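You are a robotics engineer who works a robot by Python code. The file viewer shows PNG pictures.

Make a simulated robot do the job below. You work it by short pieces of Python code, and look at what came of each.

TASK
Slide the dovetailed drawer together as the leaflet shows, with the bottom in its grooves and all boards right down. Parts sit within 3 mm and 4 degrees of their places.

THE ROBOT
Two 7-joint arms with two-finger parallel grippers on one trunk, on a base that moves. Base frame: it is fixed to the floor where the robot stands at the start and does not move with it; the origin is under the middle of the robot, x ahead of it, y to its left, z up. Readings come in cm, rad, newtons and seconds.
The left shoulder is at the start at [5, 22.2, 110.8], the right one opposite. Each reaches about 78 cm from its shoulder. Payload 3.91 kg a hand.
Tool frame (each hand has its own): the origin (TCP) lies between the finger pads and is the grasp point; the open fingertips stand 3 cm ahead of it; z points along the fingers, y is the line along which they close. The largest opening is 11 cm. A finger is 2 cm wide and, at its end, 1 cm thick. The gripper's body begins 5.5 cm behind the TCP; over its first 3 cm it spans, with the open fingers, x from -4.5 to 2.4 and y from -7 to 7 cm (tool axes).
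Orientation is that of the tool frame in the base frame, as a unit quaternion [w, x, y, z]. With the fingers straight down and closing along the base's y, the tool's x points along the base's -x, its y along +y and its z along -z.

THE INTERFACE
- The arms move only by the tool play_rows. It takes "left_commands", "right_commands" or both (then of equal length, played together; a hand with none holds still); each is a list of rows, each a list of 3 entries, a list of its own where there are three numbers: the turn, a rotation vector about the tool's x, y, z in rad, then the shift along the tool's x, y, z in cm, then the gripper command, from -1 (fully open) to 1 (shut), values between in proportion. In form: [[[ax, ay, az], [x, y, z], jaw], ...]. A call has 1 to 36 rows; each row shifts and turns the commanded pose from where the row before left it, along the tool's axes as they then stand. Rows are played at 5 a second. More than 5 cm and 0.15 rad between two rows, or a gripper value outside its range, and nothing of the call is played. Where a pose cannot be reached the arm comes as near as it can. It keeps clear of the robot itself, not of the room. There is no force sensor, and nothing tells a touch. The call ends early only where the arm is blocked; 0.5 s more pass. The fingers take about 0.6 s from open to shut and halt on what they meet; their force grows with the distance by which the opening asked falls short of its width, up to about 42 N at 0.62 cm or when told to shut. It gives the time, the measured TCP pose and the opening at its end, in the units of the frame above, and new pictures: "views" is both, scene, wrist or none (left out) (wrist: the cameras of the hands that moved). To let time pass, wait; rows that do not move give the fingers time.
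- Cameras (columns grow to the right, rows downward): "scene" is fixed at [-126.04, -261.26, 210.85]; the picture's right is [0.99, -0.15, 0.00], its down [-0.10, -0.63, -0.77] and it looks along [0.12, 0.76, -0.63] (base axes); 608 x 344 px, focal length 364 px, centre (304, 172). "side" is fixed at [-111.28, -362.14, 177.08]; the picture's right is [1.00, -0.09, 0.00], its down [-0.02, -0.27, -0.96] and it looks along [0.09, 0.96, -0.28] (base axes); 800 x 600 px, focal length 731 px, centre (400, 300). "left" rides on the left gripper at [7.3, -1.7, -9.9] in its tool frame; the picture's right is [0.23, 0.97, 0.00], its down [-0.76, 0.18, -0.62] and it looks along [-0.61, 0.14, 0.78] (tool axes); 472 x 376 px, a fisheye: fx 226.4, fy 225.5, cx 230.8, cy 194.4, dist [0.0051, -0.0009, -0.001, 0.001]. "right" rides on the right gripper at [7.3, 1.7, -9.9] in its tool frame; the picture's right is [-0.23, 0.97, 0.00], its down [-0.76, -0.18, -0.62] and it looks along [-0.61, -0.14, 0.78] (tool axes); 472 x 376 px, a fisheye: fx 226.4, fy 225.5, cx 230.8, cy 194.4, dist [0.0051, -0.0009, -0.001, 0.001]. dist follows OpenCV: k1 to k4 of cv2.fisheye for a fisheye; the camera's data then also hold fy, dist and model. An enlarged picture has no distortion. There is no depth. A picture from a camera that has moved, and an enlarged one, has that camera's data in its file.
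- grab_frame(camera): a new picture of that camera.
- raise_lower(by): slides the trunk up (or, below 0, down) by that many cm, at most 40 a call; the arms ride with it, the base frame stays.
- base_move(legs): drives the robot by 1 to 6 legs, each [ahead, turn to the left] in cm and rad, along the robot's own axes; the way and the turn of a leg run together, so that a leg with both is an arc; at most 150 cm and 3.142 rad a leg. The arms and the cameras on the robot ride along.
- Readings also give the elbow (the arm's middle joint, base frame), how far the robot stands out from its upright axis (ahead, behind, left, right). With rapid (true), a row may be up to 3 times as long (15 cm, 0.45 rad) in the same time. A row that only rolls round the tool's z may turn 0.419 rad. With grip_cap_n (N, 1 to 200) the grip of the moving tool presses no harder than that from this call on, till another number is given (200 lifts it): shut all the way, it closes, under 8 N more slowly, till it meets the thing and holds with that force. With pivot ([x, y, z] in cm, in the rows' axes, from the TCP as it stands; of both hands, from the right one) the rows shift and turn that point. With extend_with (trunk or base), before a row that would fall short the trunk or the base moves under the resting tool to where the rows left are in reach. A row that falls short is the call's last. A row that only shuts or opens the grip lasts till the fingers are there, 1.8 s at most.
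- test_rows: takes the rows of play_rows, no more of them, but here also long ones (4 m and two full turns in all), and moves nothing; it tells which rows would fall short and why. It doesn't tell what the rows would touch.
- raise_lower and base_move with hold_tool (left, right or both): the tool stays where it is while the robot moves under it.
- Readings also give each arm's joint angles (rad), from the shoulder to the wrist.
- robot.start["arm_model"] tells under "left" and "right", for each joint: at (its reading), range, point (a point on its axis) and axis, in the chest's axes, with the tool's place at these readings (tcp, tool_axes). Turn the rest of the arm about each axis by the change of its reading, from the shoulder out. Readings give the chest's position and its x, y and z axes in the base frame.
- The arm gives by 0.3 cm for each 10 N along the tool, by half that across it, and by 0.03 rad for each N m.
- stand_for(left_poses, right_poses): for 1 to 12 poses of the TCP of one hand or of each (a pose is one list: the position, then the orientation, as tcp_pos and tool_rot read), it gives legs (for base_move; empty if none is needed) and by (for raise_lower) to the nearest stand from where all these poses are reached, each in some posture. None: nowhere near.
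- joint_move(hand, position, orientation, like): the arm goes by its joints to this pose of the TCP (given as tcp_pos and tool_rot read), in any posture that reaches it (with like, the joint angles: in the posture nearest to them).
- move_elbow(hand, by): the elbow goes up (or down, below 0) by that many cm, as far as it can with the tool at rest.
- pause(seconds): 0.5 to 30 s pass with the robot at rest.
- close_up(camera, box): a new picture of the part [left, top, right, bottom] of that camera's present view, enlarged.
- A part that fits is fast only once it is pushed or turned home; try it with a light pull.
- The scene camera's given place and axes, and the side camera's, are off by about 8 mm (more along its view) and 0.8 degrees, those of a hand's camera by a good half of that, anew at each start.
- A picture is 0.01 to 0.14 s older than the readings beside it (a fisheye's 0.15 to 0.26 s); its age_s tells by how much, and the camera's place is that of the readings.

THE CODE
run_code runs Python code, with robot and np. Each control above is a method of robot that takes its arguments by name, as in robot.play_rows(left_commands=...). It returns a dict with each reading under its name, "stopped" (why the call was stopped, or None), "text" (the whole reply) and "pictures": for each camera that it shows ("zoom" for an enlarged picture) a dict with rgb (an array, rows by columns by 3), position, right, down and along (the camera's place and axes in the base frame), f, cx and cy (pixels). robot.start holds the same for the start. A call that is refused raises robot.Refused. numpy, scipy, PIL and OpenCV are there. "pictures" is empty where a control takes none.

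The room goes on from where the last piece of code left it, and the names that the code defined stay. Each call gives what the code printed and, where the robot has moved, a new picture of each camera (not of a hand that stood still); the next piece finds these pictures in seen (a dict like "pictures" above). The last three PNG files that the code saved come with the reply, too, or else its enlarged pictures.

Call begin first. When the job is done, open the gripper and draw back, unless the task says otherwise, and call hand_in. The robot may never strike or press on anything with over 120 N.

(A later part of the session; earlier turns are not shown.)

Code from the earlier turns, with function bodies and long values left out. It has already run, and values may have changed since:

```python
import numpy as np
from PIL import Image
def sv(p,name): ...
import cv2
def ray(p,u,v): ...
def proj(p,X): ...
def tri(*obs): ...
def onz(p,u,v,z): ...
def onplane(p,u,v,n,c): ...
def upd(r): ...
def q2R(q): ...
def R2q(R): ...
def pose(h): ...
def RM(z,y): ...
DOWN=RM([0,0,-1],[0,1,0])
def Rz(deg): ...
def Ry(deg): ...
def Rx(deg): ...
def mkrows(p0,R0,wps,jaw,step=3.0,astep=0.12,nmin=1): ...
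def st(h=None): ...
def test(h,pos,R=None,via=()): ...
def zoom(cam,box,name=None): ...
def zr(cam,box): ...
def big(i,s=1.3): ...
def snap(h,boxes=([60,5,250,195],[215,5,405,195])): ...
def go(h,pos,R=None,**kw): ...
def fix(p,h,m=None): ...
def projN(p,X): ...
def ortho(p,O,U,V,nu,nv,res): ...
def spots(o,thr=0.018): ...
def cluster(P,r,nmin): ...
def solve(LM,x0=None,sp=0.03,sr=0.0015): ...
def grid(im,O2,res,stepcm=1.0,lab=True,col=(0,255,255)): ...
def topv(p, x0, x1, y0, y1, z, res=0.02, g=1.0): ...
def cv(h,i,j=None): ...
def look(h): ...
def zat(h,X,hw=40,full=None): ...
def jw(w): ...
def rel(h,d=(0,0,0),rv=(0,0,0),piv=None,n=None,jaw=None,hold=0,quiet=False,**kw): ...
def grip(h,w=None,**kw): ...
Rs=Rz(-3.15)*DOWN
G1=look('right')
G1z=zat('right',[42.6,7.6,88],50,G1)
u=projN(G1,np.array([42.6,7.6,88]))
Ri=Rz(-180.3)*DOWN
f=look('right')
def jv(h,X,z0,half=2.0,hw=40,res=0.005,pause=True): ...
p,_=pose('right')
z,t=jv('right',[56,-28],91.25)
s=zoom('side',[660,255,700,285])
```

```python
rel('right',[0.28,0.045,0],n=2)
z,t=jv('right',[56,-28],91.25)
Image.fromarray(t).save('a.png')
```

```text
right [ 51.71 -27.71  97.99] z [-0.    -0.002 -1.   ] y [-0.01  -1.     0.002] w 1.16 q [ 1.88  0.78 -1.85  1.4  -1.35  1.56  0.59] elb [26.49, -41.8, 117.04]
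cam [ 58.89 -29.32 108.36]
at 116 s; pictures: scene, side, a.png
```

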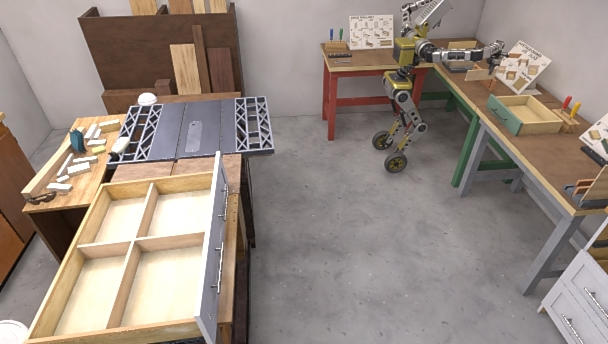

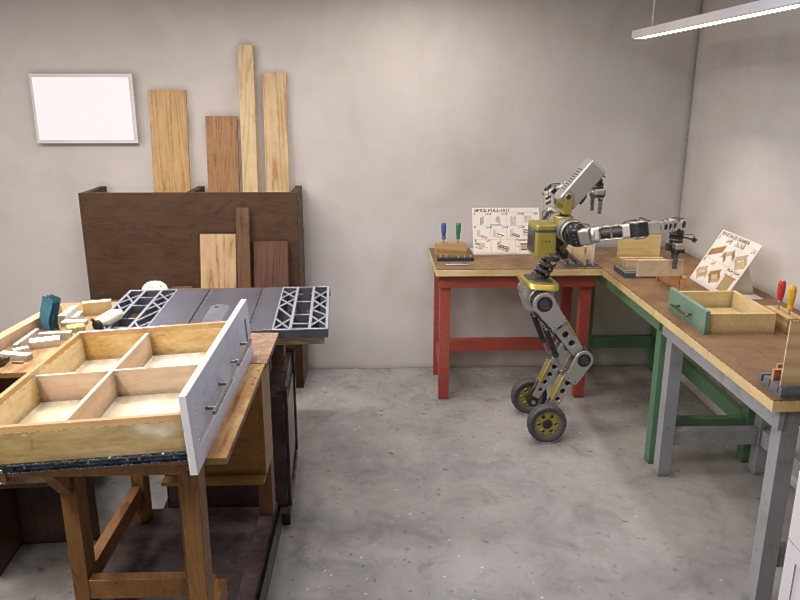

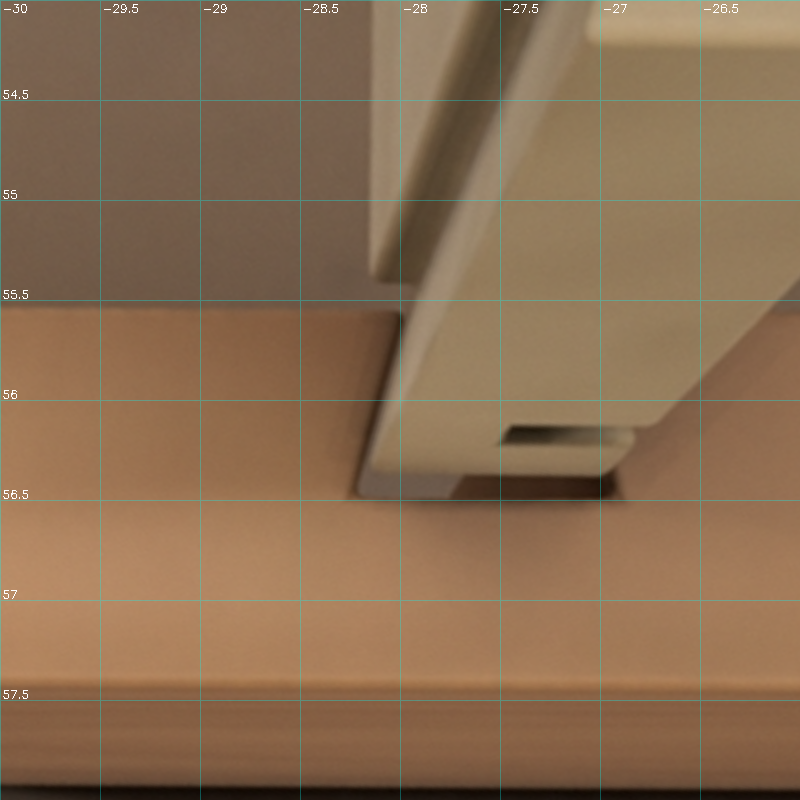

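```python
rel('right',[0.02,0,-0.8],n=5)
z,t=jv('right',[56,-28],91.25)
Image.fromarray(t).save('a.png'); sv(zoom('side',[660,255,700,285]),'b.png')
```

```text
right [ 51.76 -27.72  97.41] z [-0.    -0.002 -1.   ] y [-0.01  -1.     0.002] w 1.16 q [ 1.87  0.78 -1.85  1.4  -1.36  1.54  0.59] elb [26.68, -42.09, 116.7]
cam [ 58.88 -29.36 107.46]
at 118 s; pictures: scene, right, side, a.png, b.png
```

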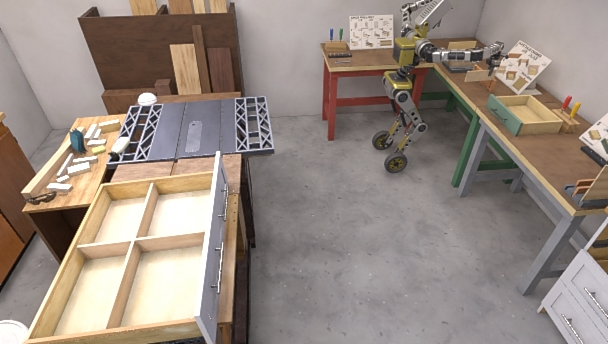

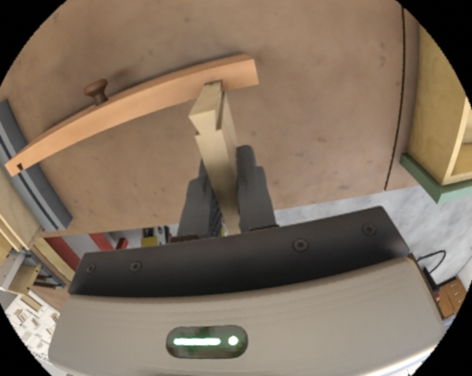

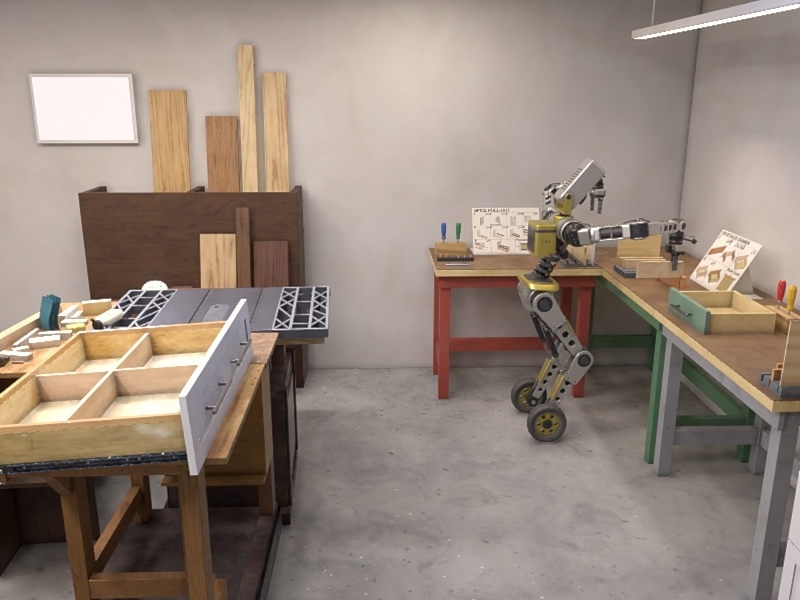

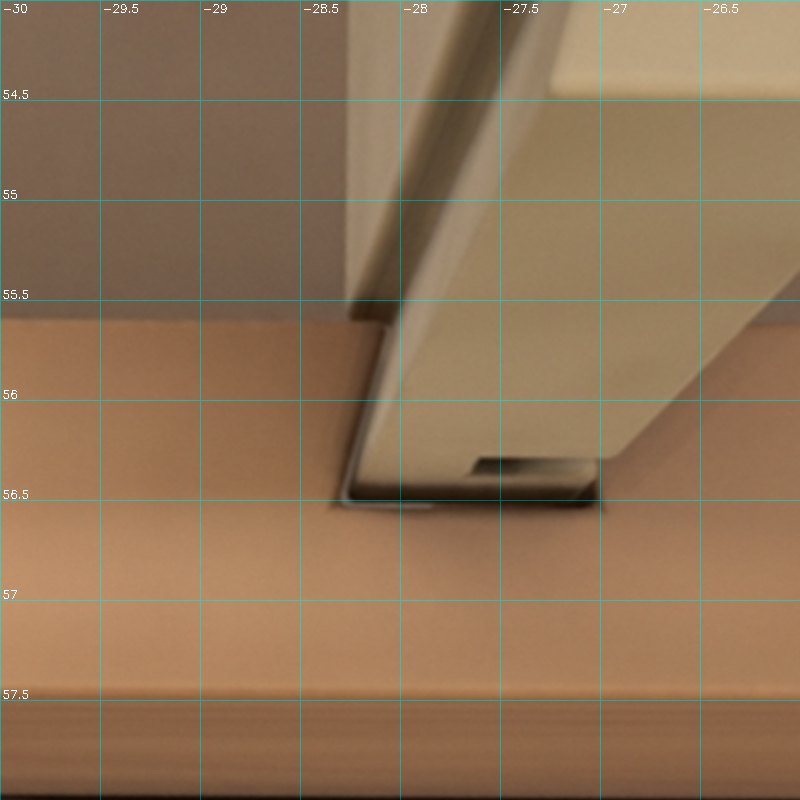

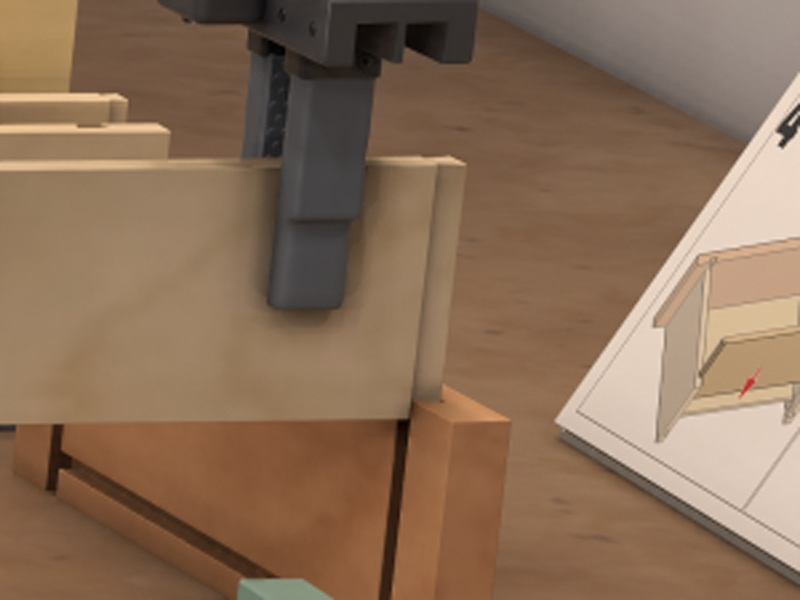

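```python
rel('right',[0,0,-3.5],n=10)
z,t1=jv('right',[56,-28],91.25,res=0.007)
rel('right',[0,0,-4.3],n=12)
z,t2=jv('right',[56,-28],91.25,res=0.007)
Image.fromarray(np.hstack([t1,t2])).save('a.png'); sv(zoom('side',[620,240,700,300]),'b.png')
```

```text
right [ 51.77 -27.66  93.89] z [-0.    -0.002 -1.   ] y [-0.01  -1.     0.002] w 1.16 q [ 1.8   0.79 -1.87  1.41 -1.39  1.47  0.6 ] elb [26.89, -42.05, 115.49]
cam [ 58.93 -29.5  104.16]
right [ 51.8  -27.72  89.45] z [-0.    -0.002 -1.   ] y [-0.01  -1.     0.002] w 1.16 q [ 1.74  0.78 -1.92  1.42 -1.41  1.37  0.6 ] elb [27.12, -41.8, 113.95]
cam [ 58.82 -29.46  99.75]
at 124 s; pictures: scene, right, side, a.png, b.png
```

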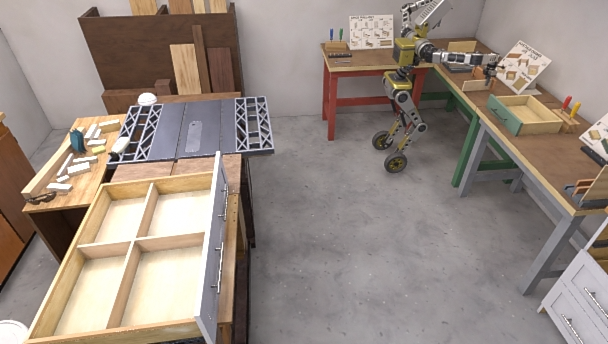

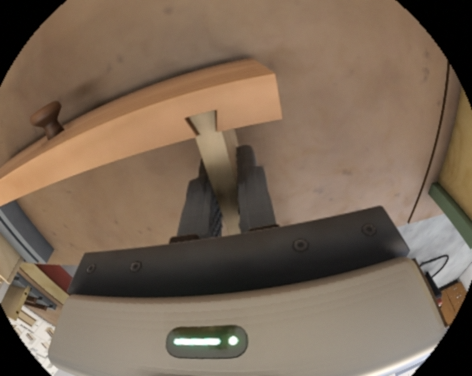

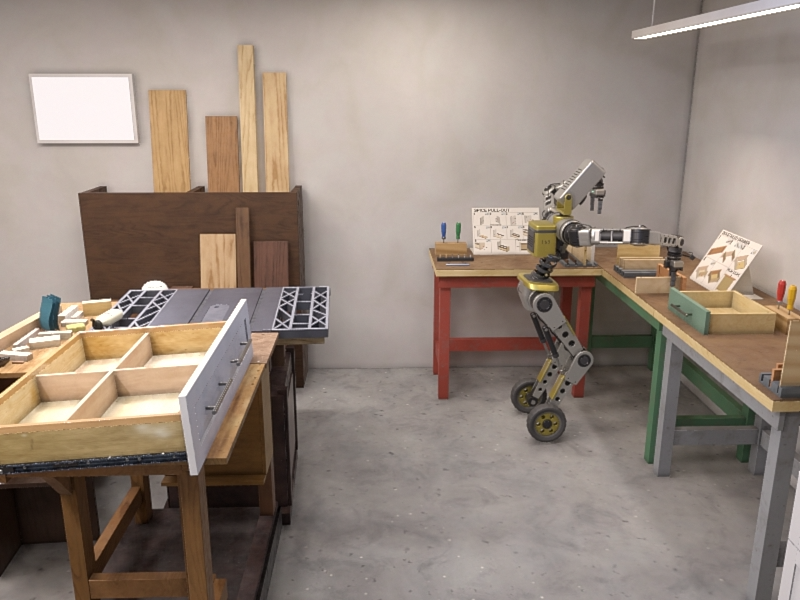

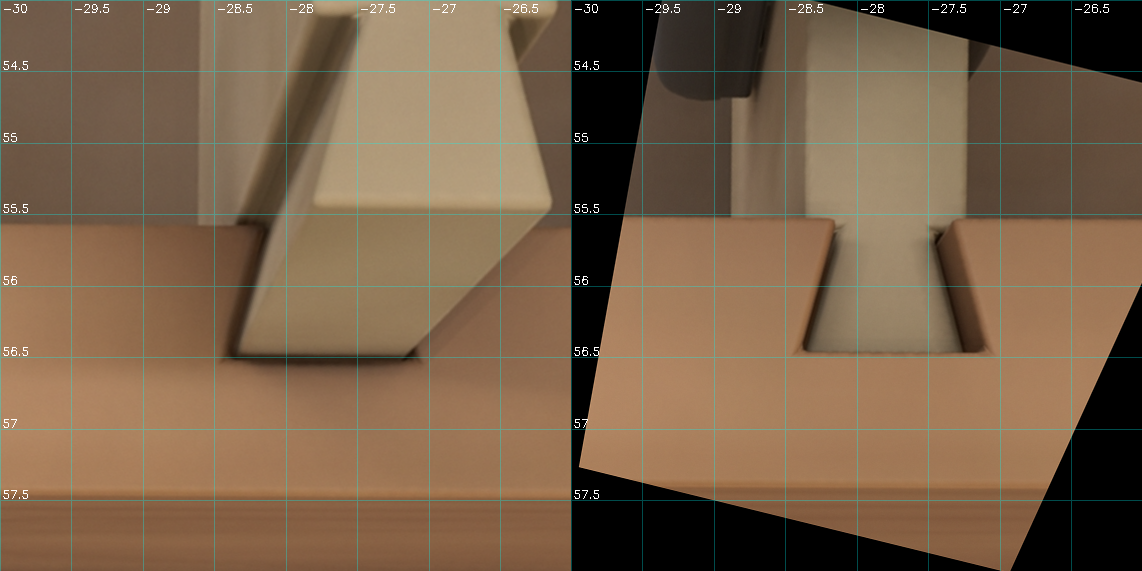

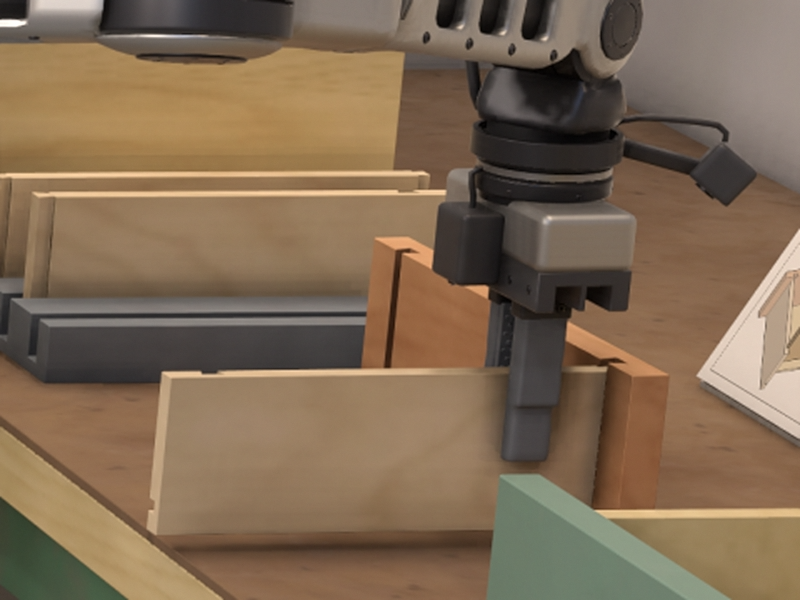

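```python
ims=[]
for dz in (-0.5,-0.25,-0.25):
    rel('right',[0,0,dz],n=3)
    z,t=jv('right',[56,-28],91.25,res=0.008); ims.append(t)
Image.fromarray(np.hstack(ims)).save('a.png'); sv(zoom('side',[620,240,700,300]),'b.png')
```

```text
right [ 51.69 -27.73  89.03] z [-0.    -0.002 -1.   ] y [-0.01  -1.     0.002] w 1.16 q [ 1.74  0.78 -1.92  1.42 -1.42  1.36  0.61] elb [27.04, -41.9, 113.55]
cam [ 58.78 -29.41  99.21]
right [ 51.71 -27.73  88.9 ] z [-0.    -0.002 -1.   ] y [-0.01  -1.     0.002] w 1.16 q [ 1.73  0.78 -1.92  1.42 -1.42  1.36  0.61] elb [27.3, -41.96, 113.58]
cam [ 58.83 -29.47  98.96]
right [ 51.74 -27.62  88.62] z [ 0. -0. -1.] y [-0.008 -1.     0.   ] w 1.16 q [ 1.73  0.78 -1.92  1.41 -1.42  1.35  0.61] elb [27.06, -41.73, 113.64]
cam [ 58.86 -29.38  99.02]
at 128 s; pictures: scene, right, side, a.png, b.png
```

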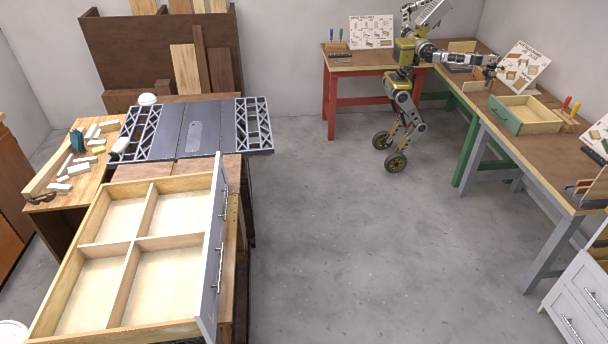

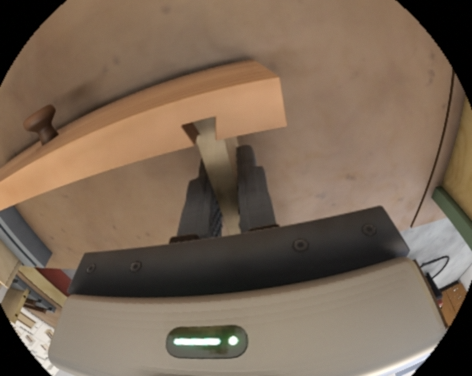

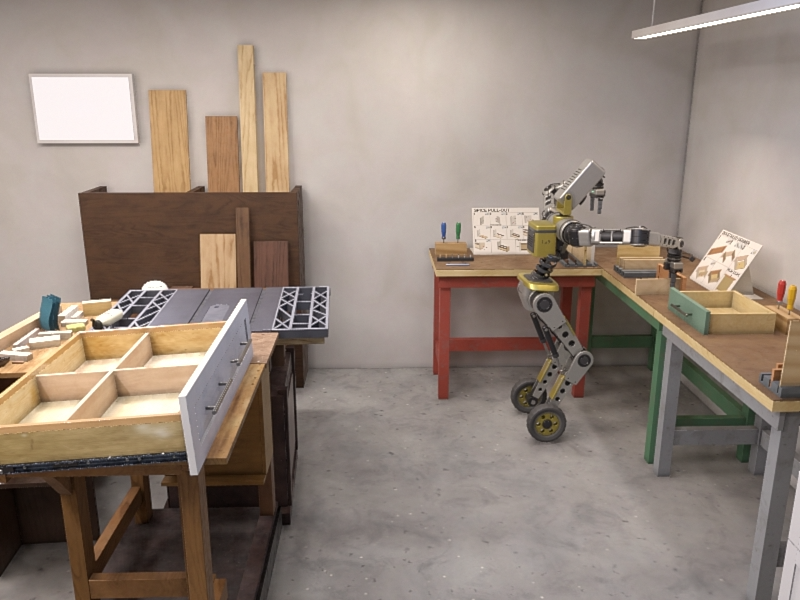

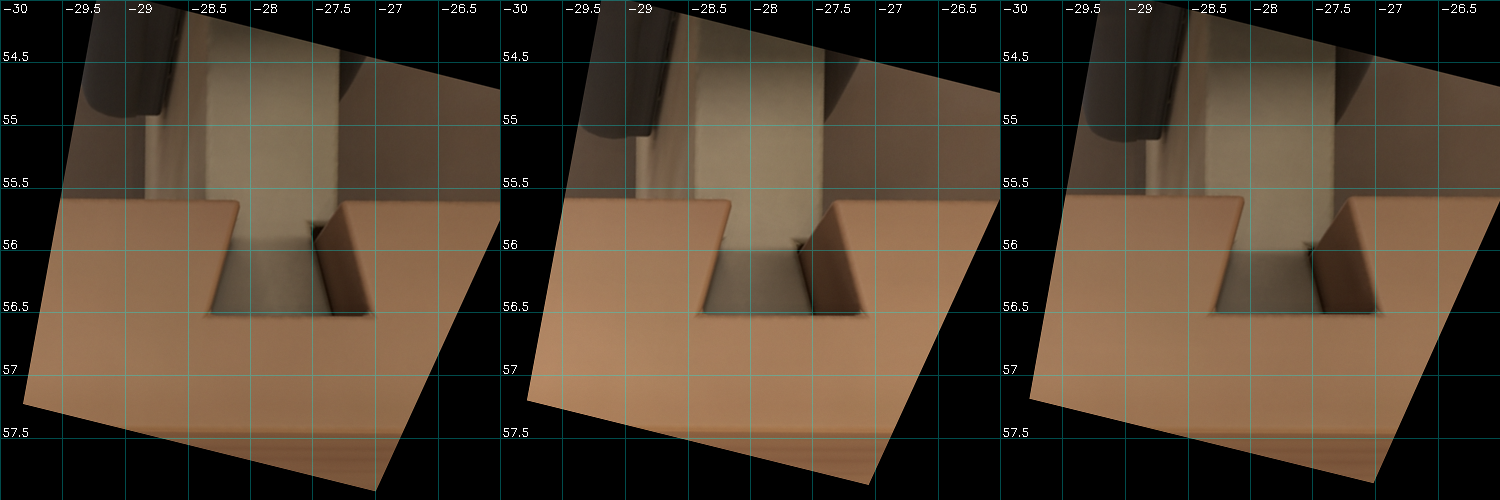

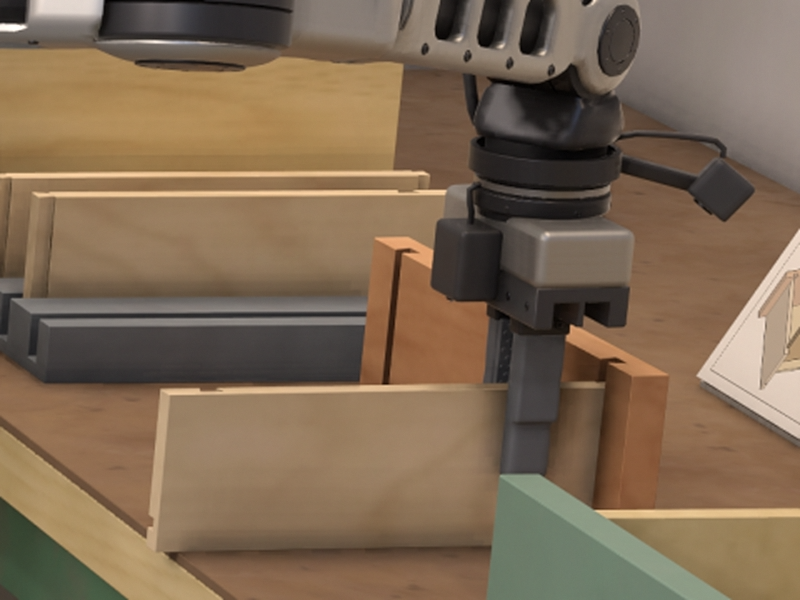

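```python
s0=zoom('side',[620,245,690,297]); 
rel('right',[0,0,0.55],n=4)
z,t=jv('right',[56,-28],91.25,res=0.008)
s1=zoom('side',[620,245,690,297])
rel('right',[0,0,-0.55],n=4)
z,t2=jv('right',[56,-28],91.25,res=0.008)
Image.fromarray(np.hstack([t,t2])).save('a.png'); Image.fromarray(np.hstack([s0['rgb'],s1['rgb']])).save('b.png')
```

```text
right [ 51.65 -27.7   89.12] z [-0.002  0.    -1.   ] y [-0.008 -1.     0.   ] w 1.16 q [ 1.74  0.78 -1.92  1.42 -1.42  1.36  0.6 ] elb [27.04, -41.71, 113.63]
cam [ 58.96 -29.4   99.38]
right [ 51.78 -27.53  88.62] z [ 0.     0.002 -1.   ] y [-0.008 -1.    -0.002] w 1.16 q [ 1.73  0.78 -1.92  1.42 -1.42  1.35  0.61] elb [27.3, -41.69, 113.17]
cam [ 58.88 -29.49  98.99]
at 132 s; pictures: scene, side, a.png, b.png
```

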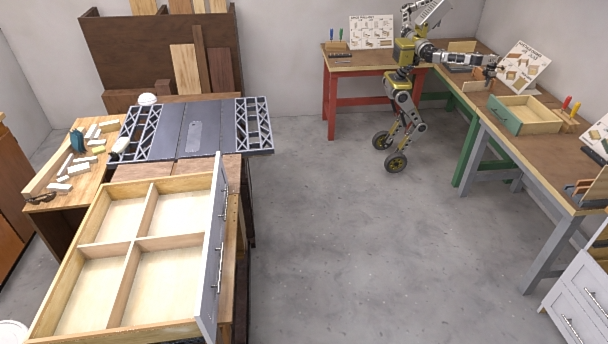

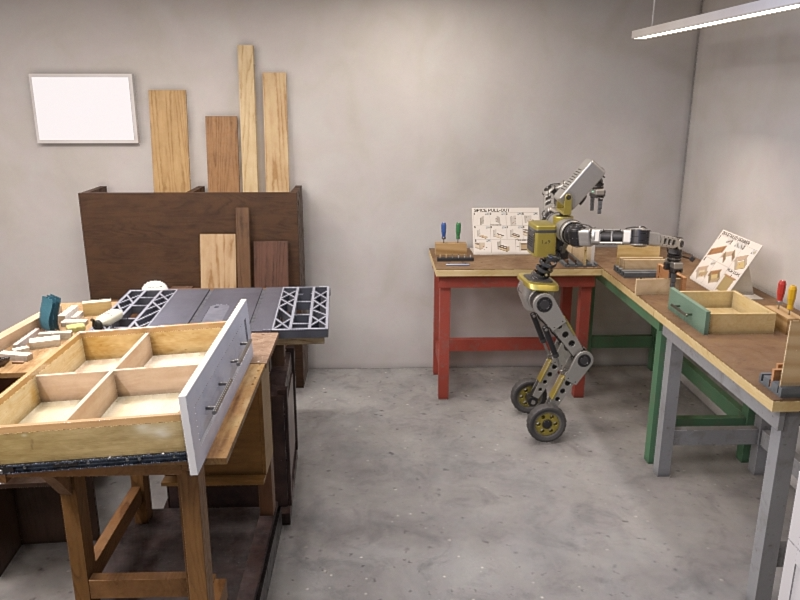

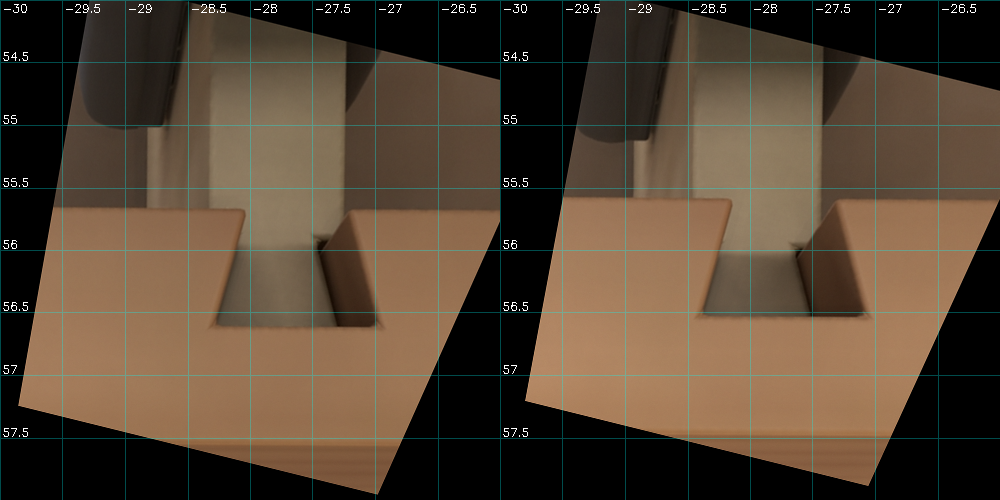

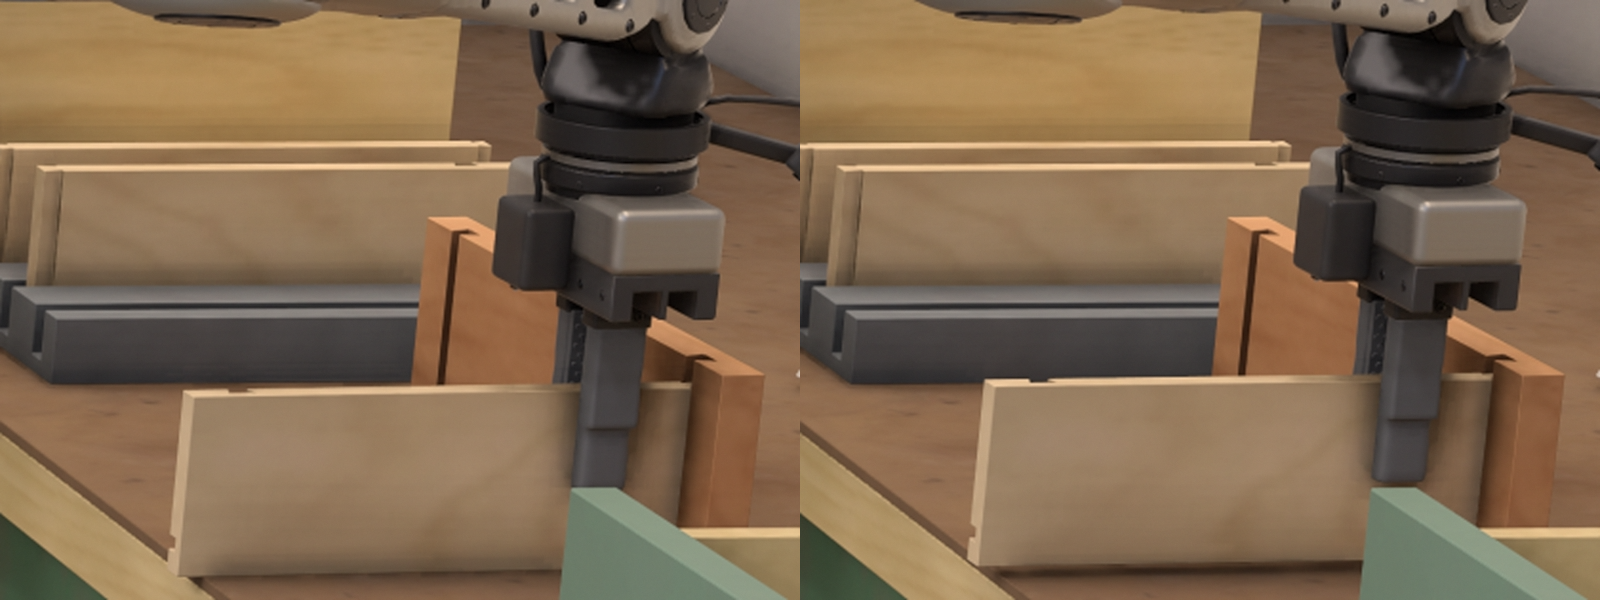

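```python
rel('right',[0,0,0.12],n=2)
grip('right',1.9); grip('right',3.0)
rel('right',[0,0,11],n=6)
upd(robot.pause(seconds=0.5)); f=look('right')
Image.fromarray(topv(f,33,60,-34,-22,90.25,0.03)).save('a.png')
Rs=Rz(-3.2)*DOWN
go('right',[47.72,12.07,99],Rs,via=[([48,-15,104],Rz(-180)*DOWN),([46,-8,104],Rz(-90)*DOWN),([47.5,2,103],Rs),([47.72,12.07,103],Rs)],astep=0.14)
upd(robot.pause(seconds=0.5)); st('right')
f=look('right')
Image.fromarray(topv(f,40,60,4,22,90.95,0.025)).save('b.png')
sv(zoom('scene',[420,20,500,90]),'c.png')
```

```text
right [ 51.79 -27.53  88.62] z [ 0.     0.002 -1.   ] y [-0.008 -1.    -0.002] w 1.16 q [ 1.73  0.78 -1.92  1.41 -1.42  1.36  0.61] elb [27.3, -41.69, 113.17]
right [ 51.76 -27.58  88.54] z [-0.002  0.    -1.   ] y [-0.01 -1.    0.  ] w 1.98 q [ 1.73  0.78 -1.92  1.41 -1.42  1.36  0.6 ] elb [27.09, -41.58, 113.4]
right [ 51.78 -27.73  88.65] z [-0.002  0.    -1.   ] y [-0.01 -1.    0.  ] w 3.06 q [ 1.73  0.78 -1.92  1.41 -1.42  1.36  0.6 ] elb [27.09, -41.58, 113.4]
right [ 51.82 -27.69  99.62] z [ 0. -0. -1.] y [-0.01 -1.    0.  ] w 3.06 q [ 1.92  0.77 -1.86  1.38 -1.32  1.58  0.58] elb [26.58, -41.58, 117.99]
right [47.54 12.12 99.3 ] z [ 0.  0. -1.] y [0.058 0.998 0.   ] w 3.06 q [ 1.74 -0.26 -1.56  0.83 -1.43  1.65 -1.99] elb [32.96, -12.59, 115.91]
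right [47.53 12.13 99.33] z [ 0.     0.002 -1.   ] y [0.058 0.998 0.002] w 3.06 q [ 1.74 -0.26 -1.56  0.83 -1.43  1.65 -1.98] elb [32.96, -12.59, 115.91]
at 144 s; pictures: scene, right, side, a.png, b.png, c.png
```

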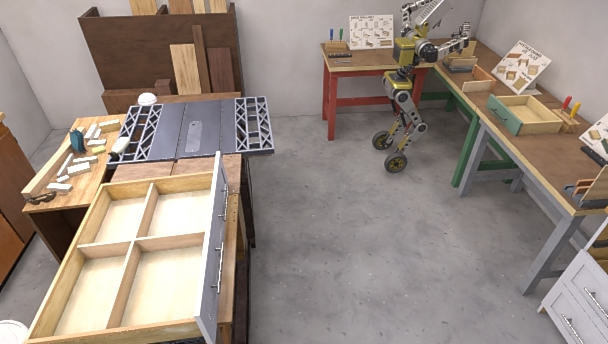

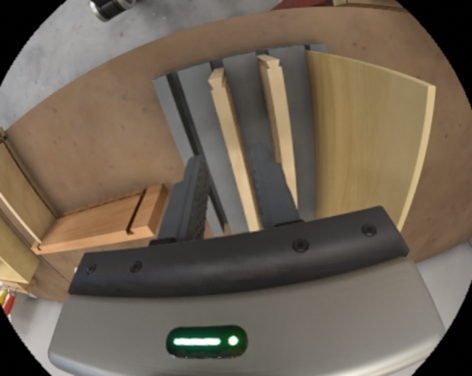

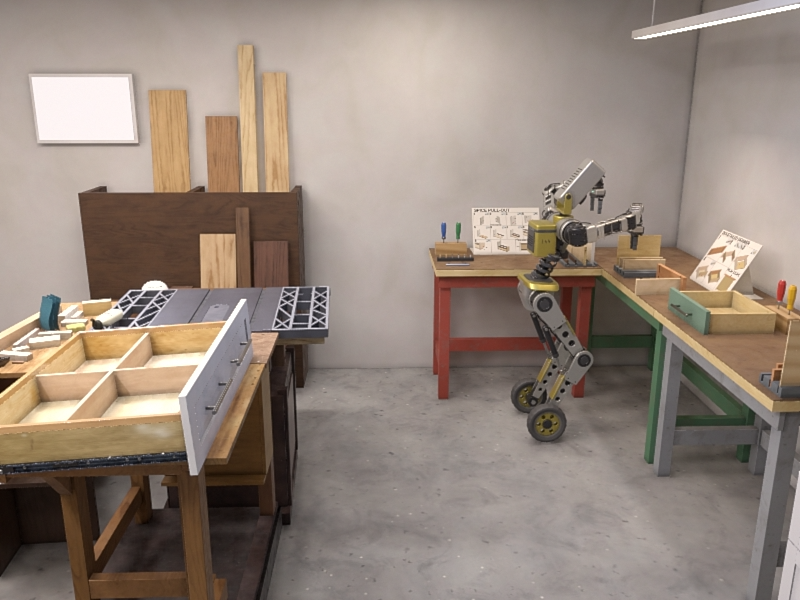

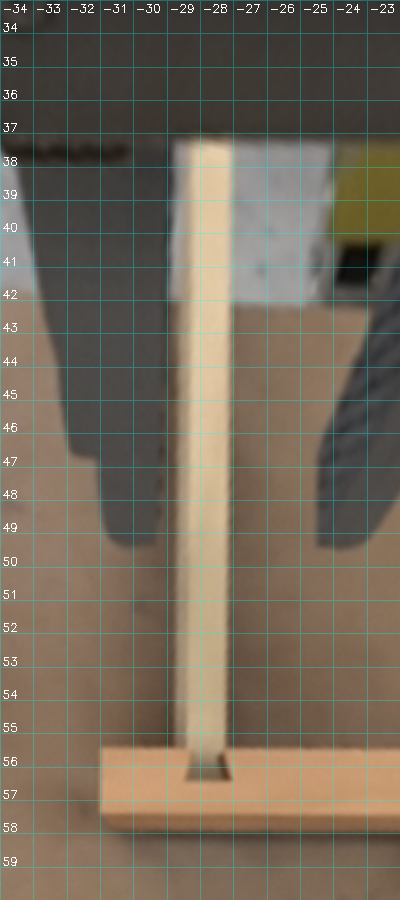

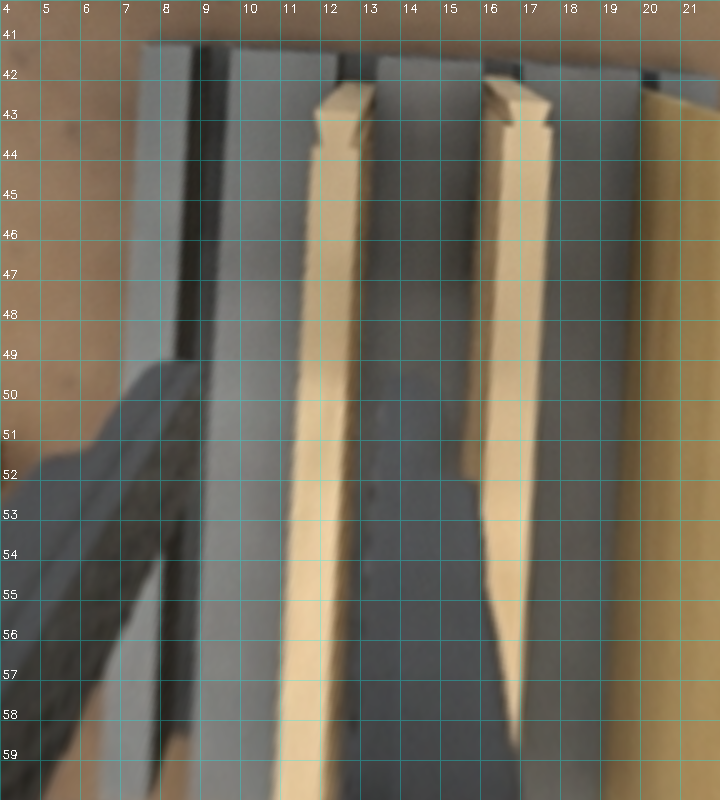

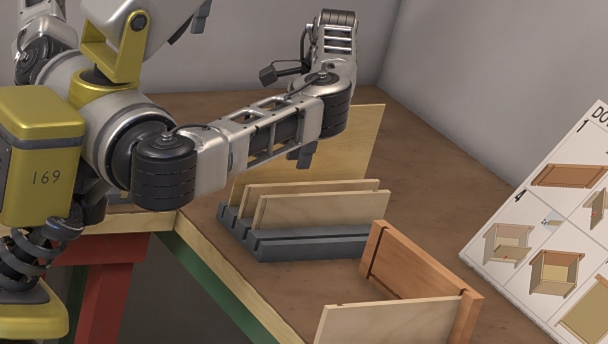

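```python
test('right',[47.72,12.09,89.5],Rs)
go('right',[47.72,12.09,89.5],Rs,step=1.5,via=[([47.72,12.09,96],Rs)])
grip('right',grip_cap_n=42)
upd(robot.pause(seconds=0.5)); st('right')
fl=look('left'); sv(zat('left',[47,19,97],50,fl),'a.png')
rel('right',[0,0,3.5],n=5)
rel('right',[0,0,8],n=4)
upd(robot.pause(seconds=0.5)); st('right')
sv(zoom('side',[600,205,700,285]),'b.png')
```

```text
every row is in reach
right [47.84 11.98 89.24] z [ 0.     0.002 -1.   ] y [0.058 0.998 0.002] w 3.06 q [ 1.56 -0.25 -1.67  0.86 -1.52  1.49 -1.97] elb [33.26, -12.77, 110.51]
right [47.88 12.   89.36] z [ 0.     0.002 -1.   ] y [0.056 0.998 0.002] w 1.15 q [ 1.56 -0.25 -1.66  0.86 -1.52  1.49 -1.97] elb [33.43, -13.09, 110.35]
right [47.88 12.   89.36] z [ 0.     0.002 -1.   ] y [0.056 0.998 0.002] w 1.15 q [ 1.56 -0.25 -1.66  0.86 -1.52  1.49 -1.97] elb [33.43, -13.09, 110.35]
right [47.86 11.99 92.8 ] z [-0.004  0.002 -1.   ] y [0.058 0.998 0.002] w 1.15 q [ 1.62 -0.25 -1.63  0.86 -1.48  1.55 -1.97] elb [33.13, -12.95, 112.28]
right [ 47.66  12.13 100.83] z [-0.004  0.004 -1.   ] y [0.058 0.998 0.004] w 1.15 q [ 1.76 -0.28 -1.54  0.79 -1.42  1.68 -2.  ] elb [32.65, -12.49, 116.22]
right [ 47.78  12.08 100.83] z [-0.004  0.004 -1.   ] y [0.058 0.998 0.004] w 1.15 q [ 1.76 -0.28 -1.54  0.79 -1.42  1.68 -2.  ] elb [32.65, -12.49, 116.22]
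at 150 s; pictures: scene, right, side, a.png, b.png
```

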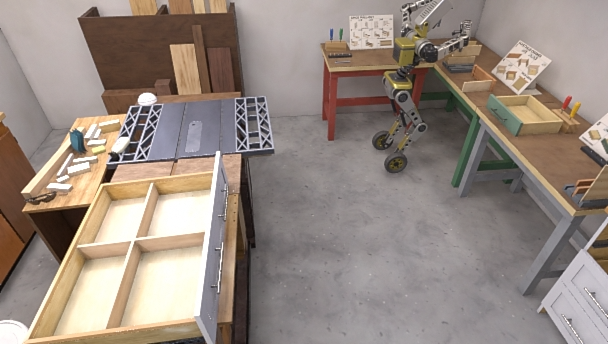

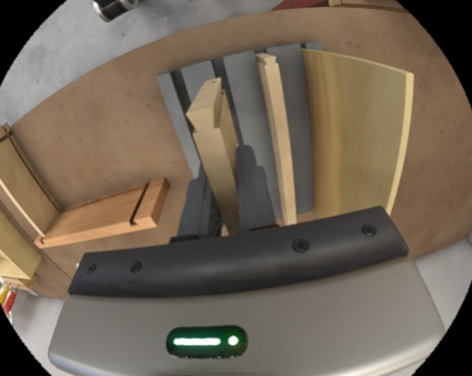

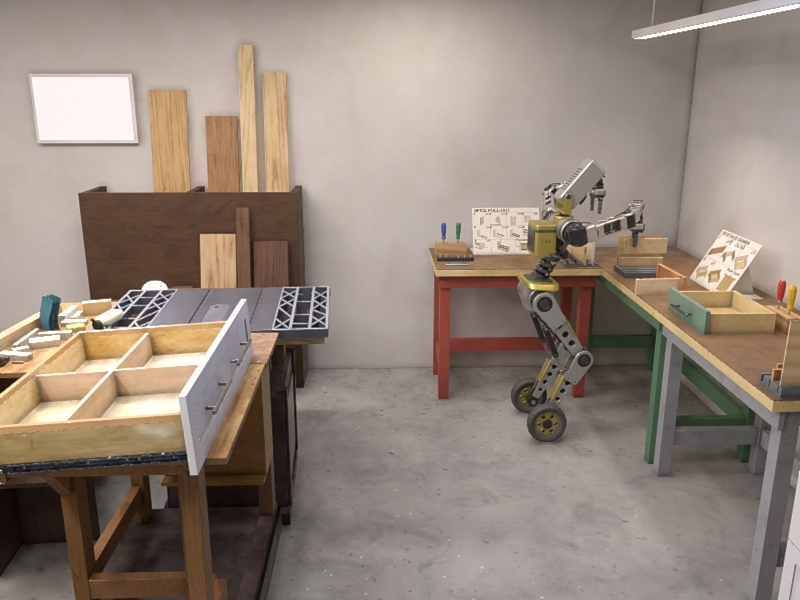

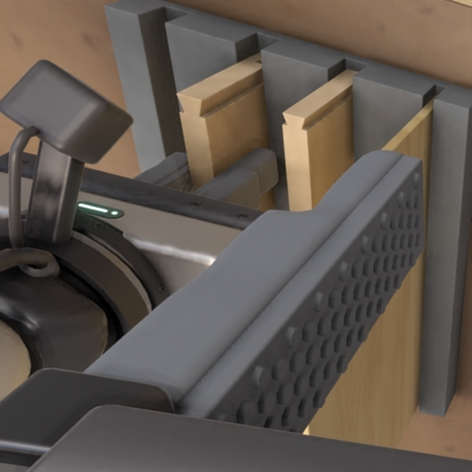

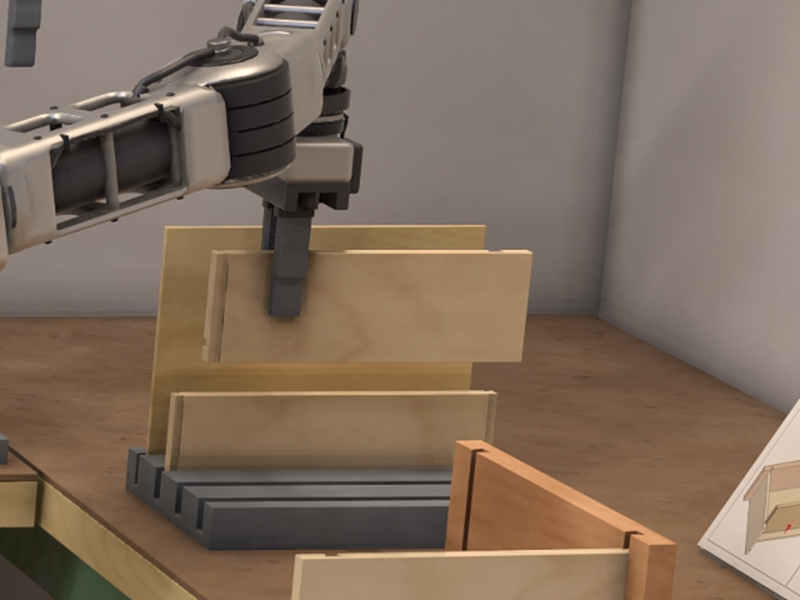

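```python
go('right',[51.1,-3.95,98.4],Ri,via=[([47,-6,101.3],Rs),([47,-6,101.3],Rz(-90)*DOWN),([49.5,-4,101],Ri)],step=2.5,astep=0.1)
z,t=jv('right',[56,-4],91.25); st('right')
Image.fromarray(t).save('a.png')
f=look('right'); Image.fromarray(topv(f,53,60,-32,1,91.25,0.022)).save('b.png')
sv(zoom('side',[640,245,680,275]),'c.png')
```

```text
right [51.29 -3.91 98.43] z [ 0.006 -0.006 -1.   ] y [ 0.004 -1.     0.006] w 1.15 q [ 1.84  0.22 -1.78  1.24 -1.28  1.52  0.98] elb [33.71, -26.4, 118.09]
cam [ 58.34  -5.61 108.69]
right [51.29 -3.91 98.46] z [ 0.006 -0.006 -1.   ] y [ 0.004 -1.     0.006] w 1.15 q [ 1.84  0.22 -1.78  1.24 -1.28  1.52  0.98] elb [33.71, -26.4, 118.09]
at 160 s; pictures: scene, right, side, a.png, b.png, c.png
```

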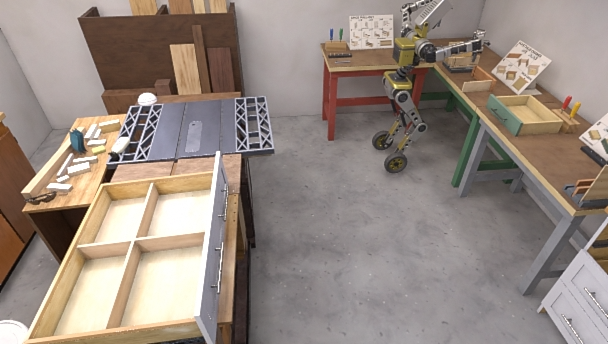

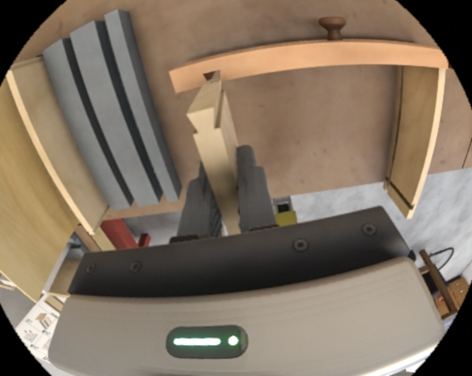

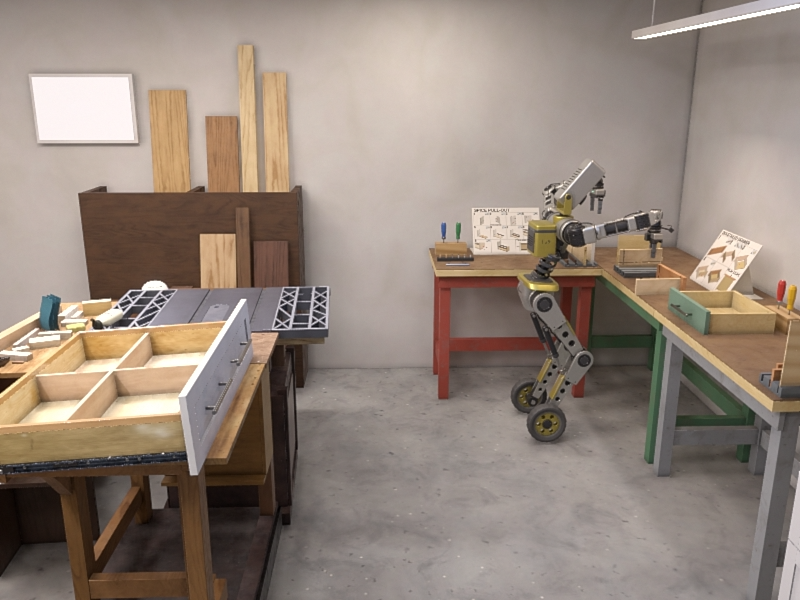

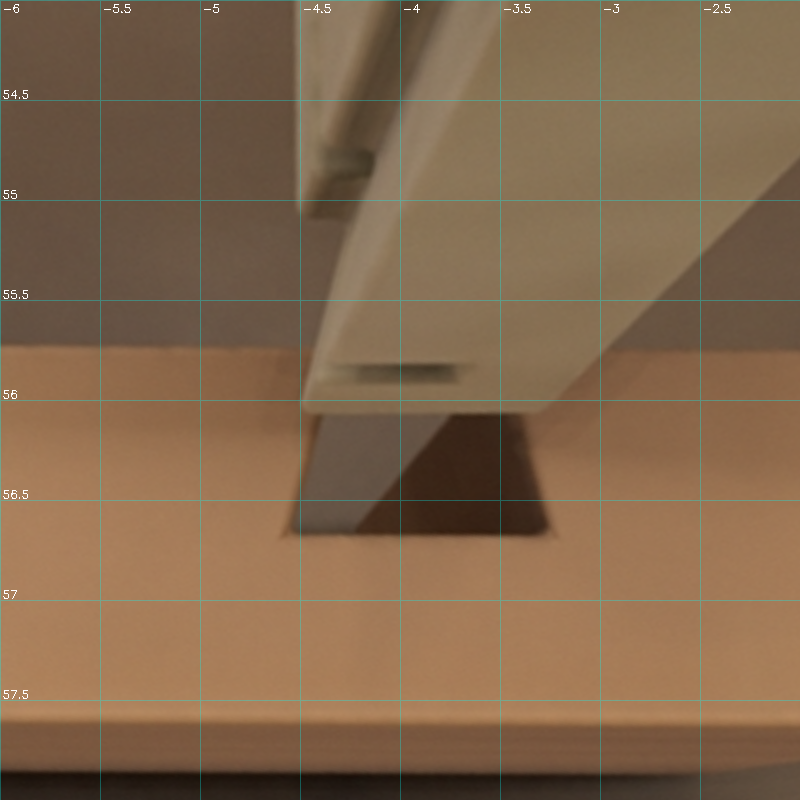

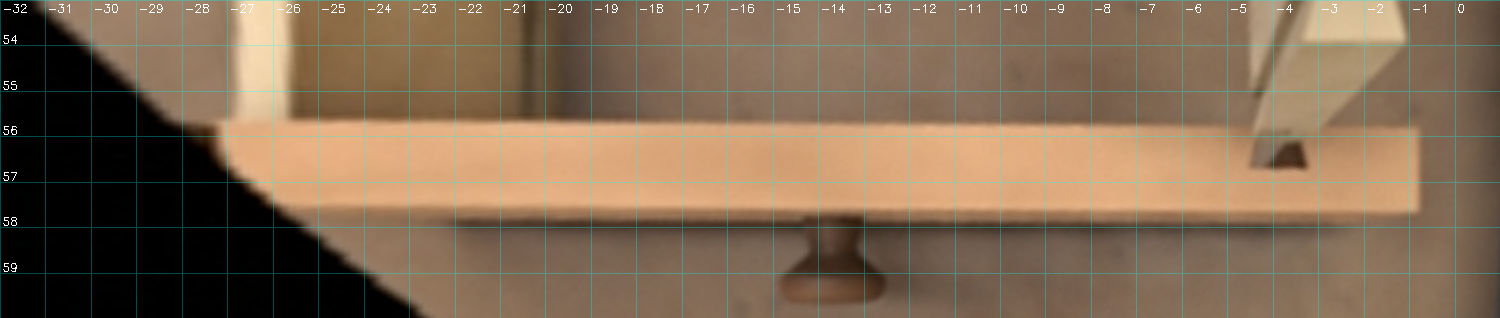

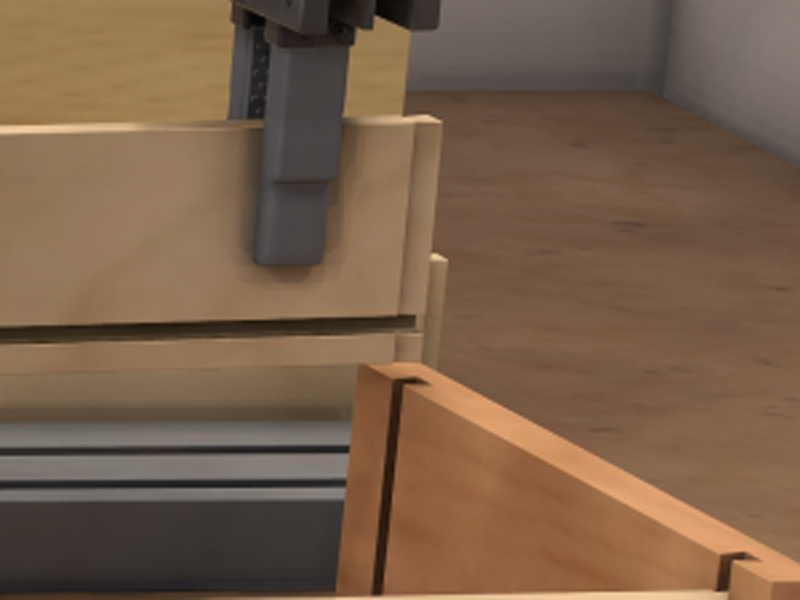

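```python
p,_=pose('right')
rel('right',[0.42,0.05,-0.35],rv=[0.004,0.005,-0.014],piv=p+[5.1,0,-6.5],n=4)
z,t=jv('right',[56,-4],91.25); st('right')
Image.fromarray(t).save('a.png')
sv(zoom('side',[640,245,680,275]),'c.png')
```

```text
right [51.48 -3.89 97.96] z [-0.    -0.002 -1.   ] y [-0.012 -1.     0.002] w 1.15 q [ 1.83  0.21 -1.78  1.21 -1.28  1.52  0.98] elb [33.62, -26.32, 117.88]
cam [ 58.8   -5.67 108.23]
right [51.48 -3.87 97.95] z [-0.002  0.    -1.   ] y [-0.01 -1.    0.  ] w 1.15 q [ 1.83  0.21 -1.78  1.21 -1.28  1.52  0.98] elb [33.78, -26.26, 117.59]
at 162 s; pictures: scene, right, side, a.png, c.png
```

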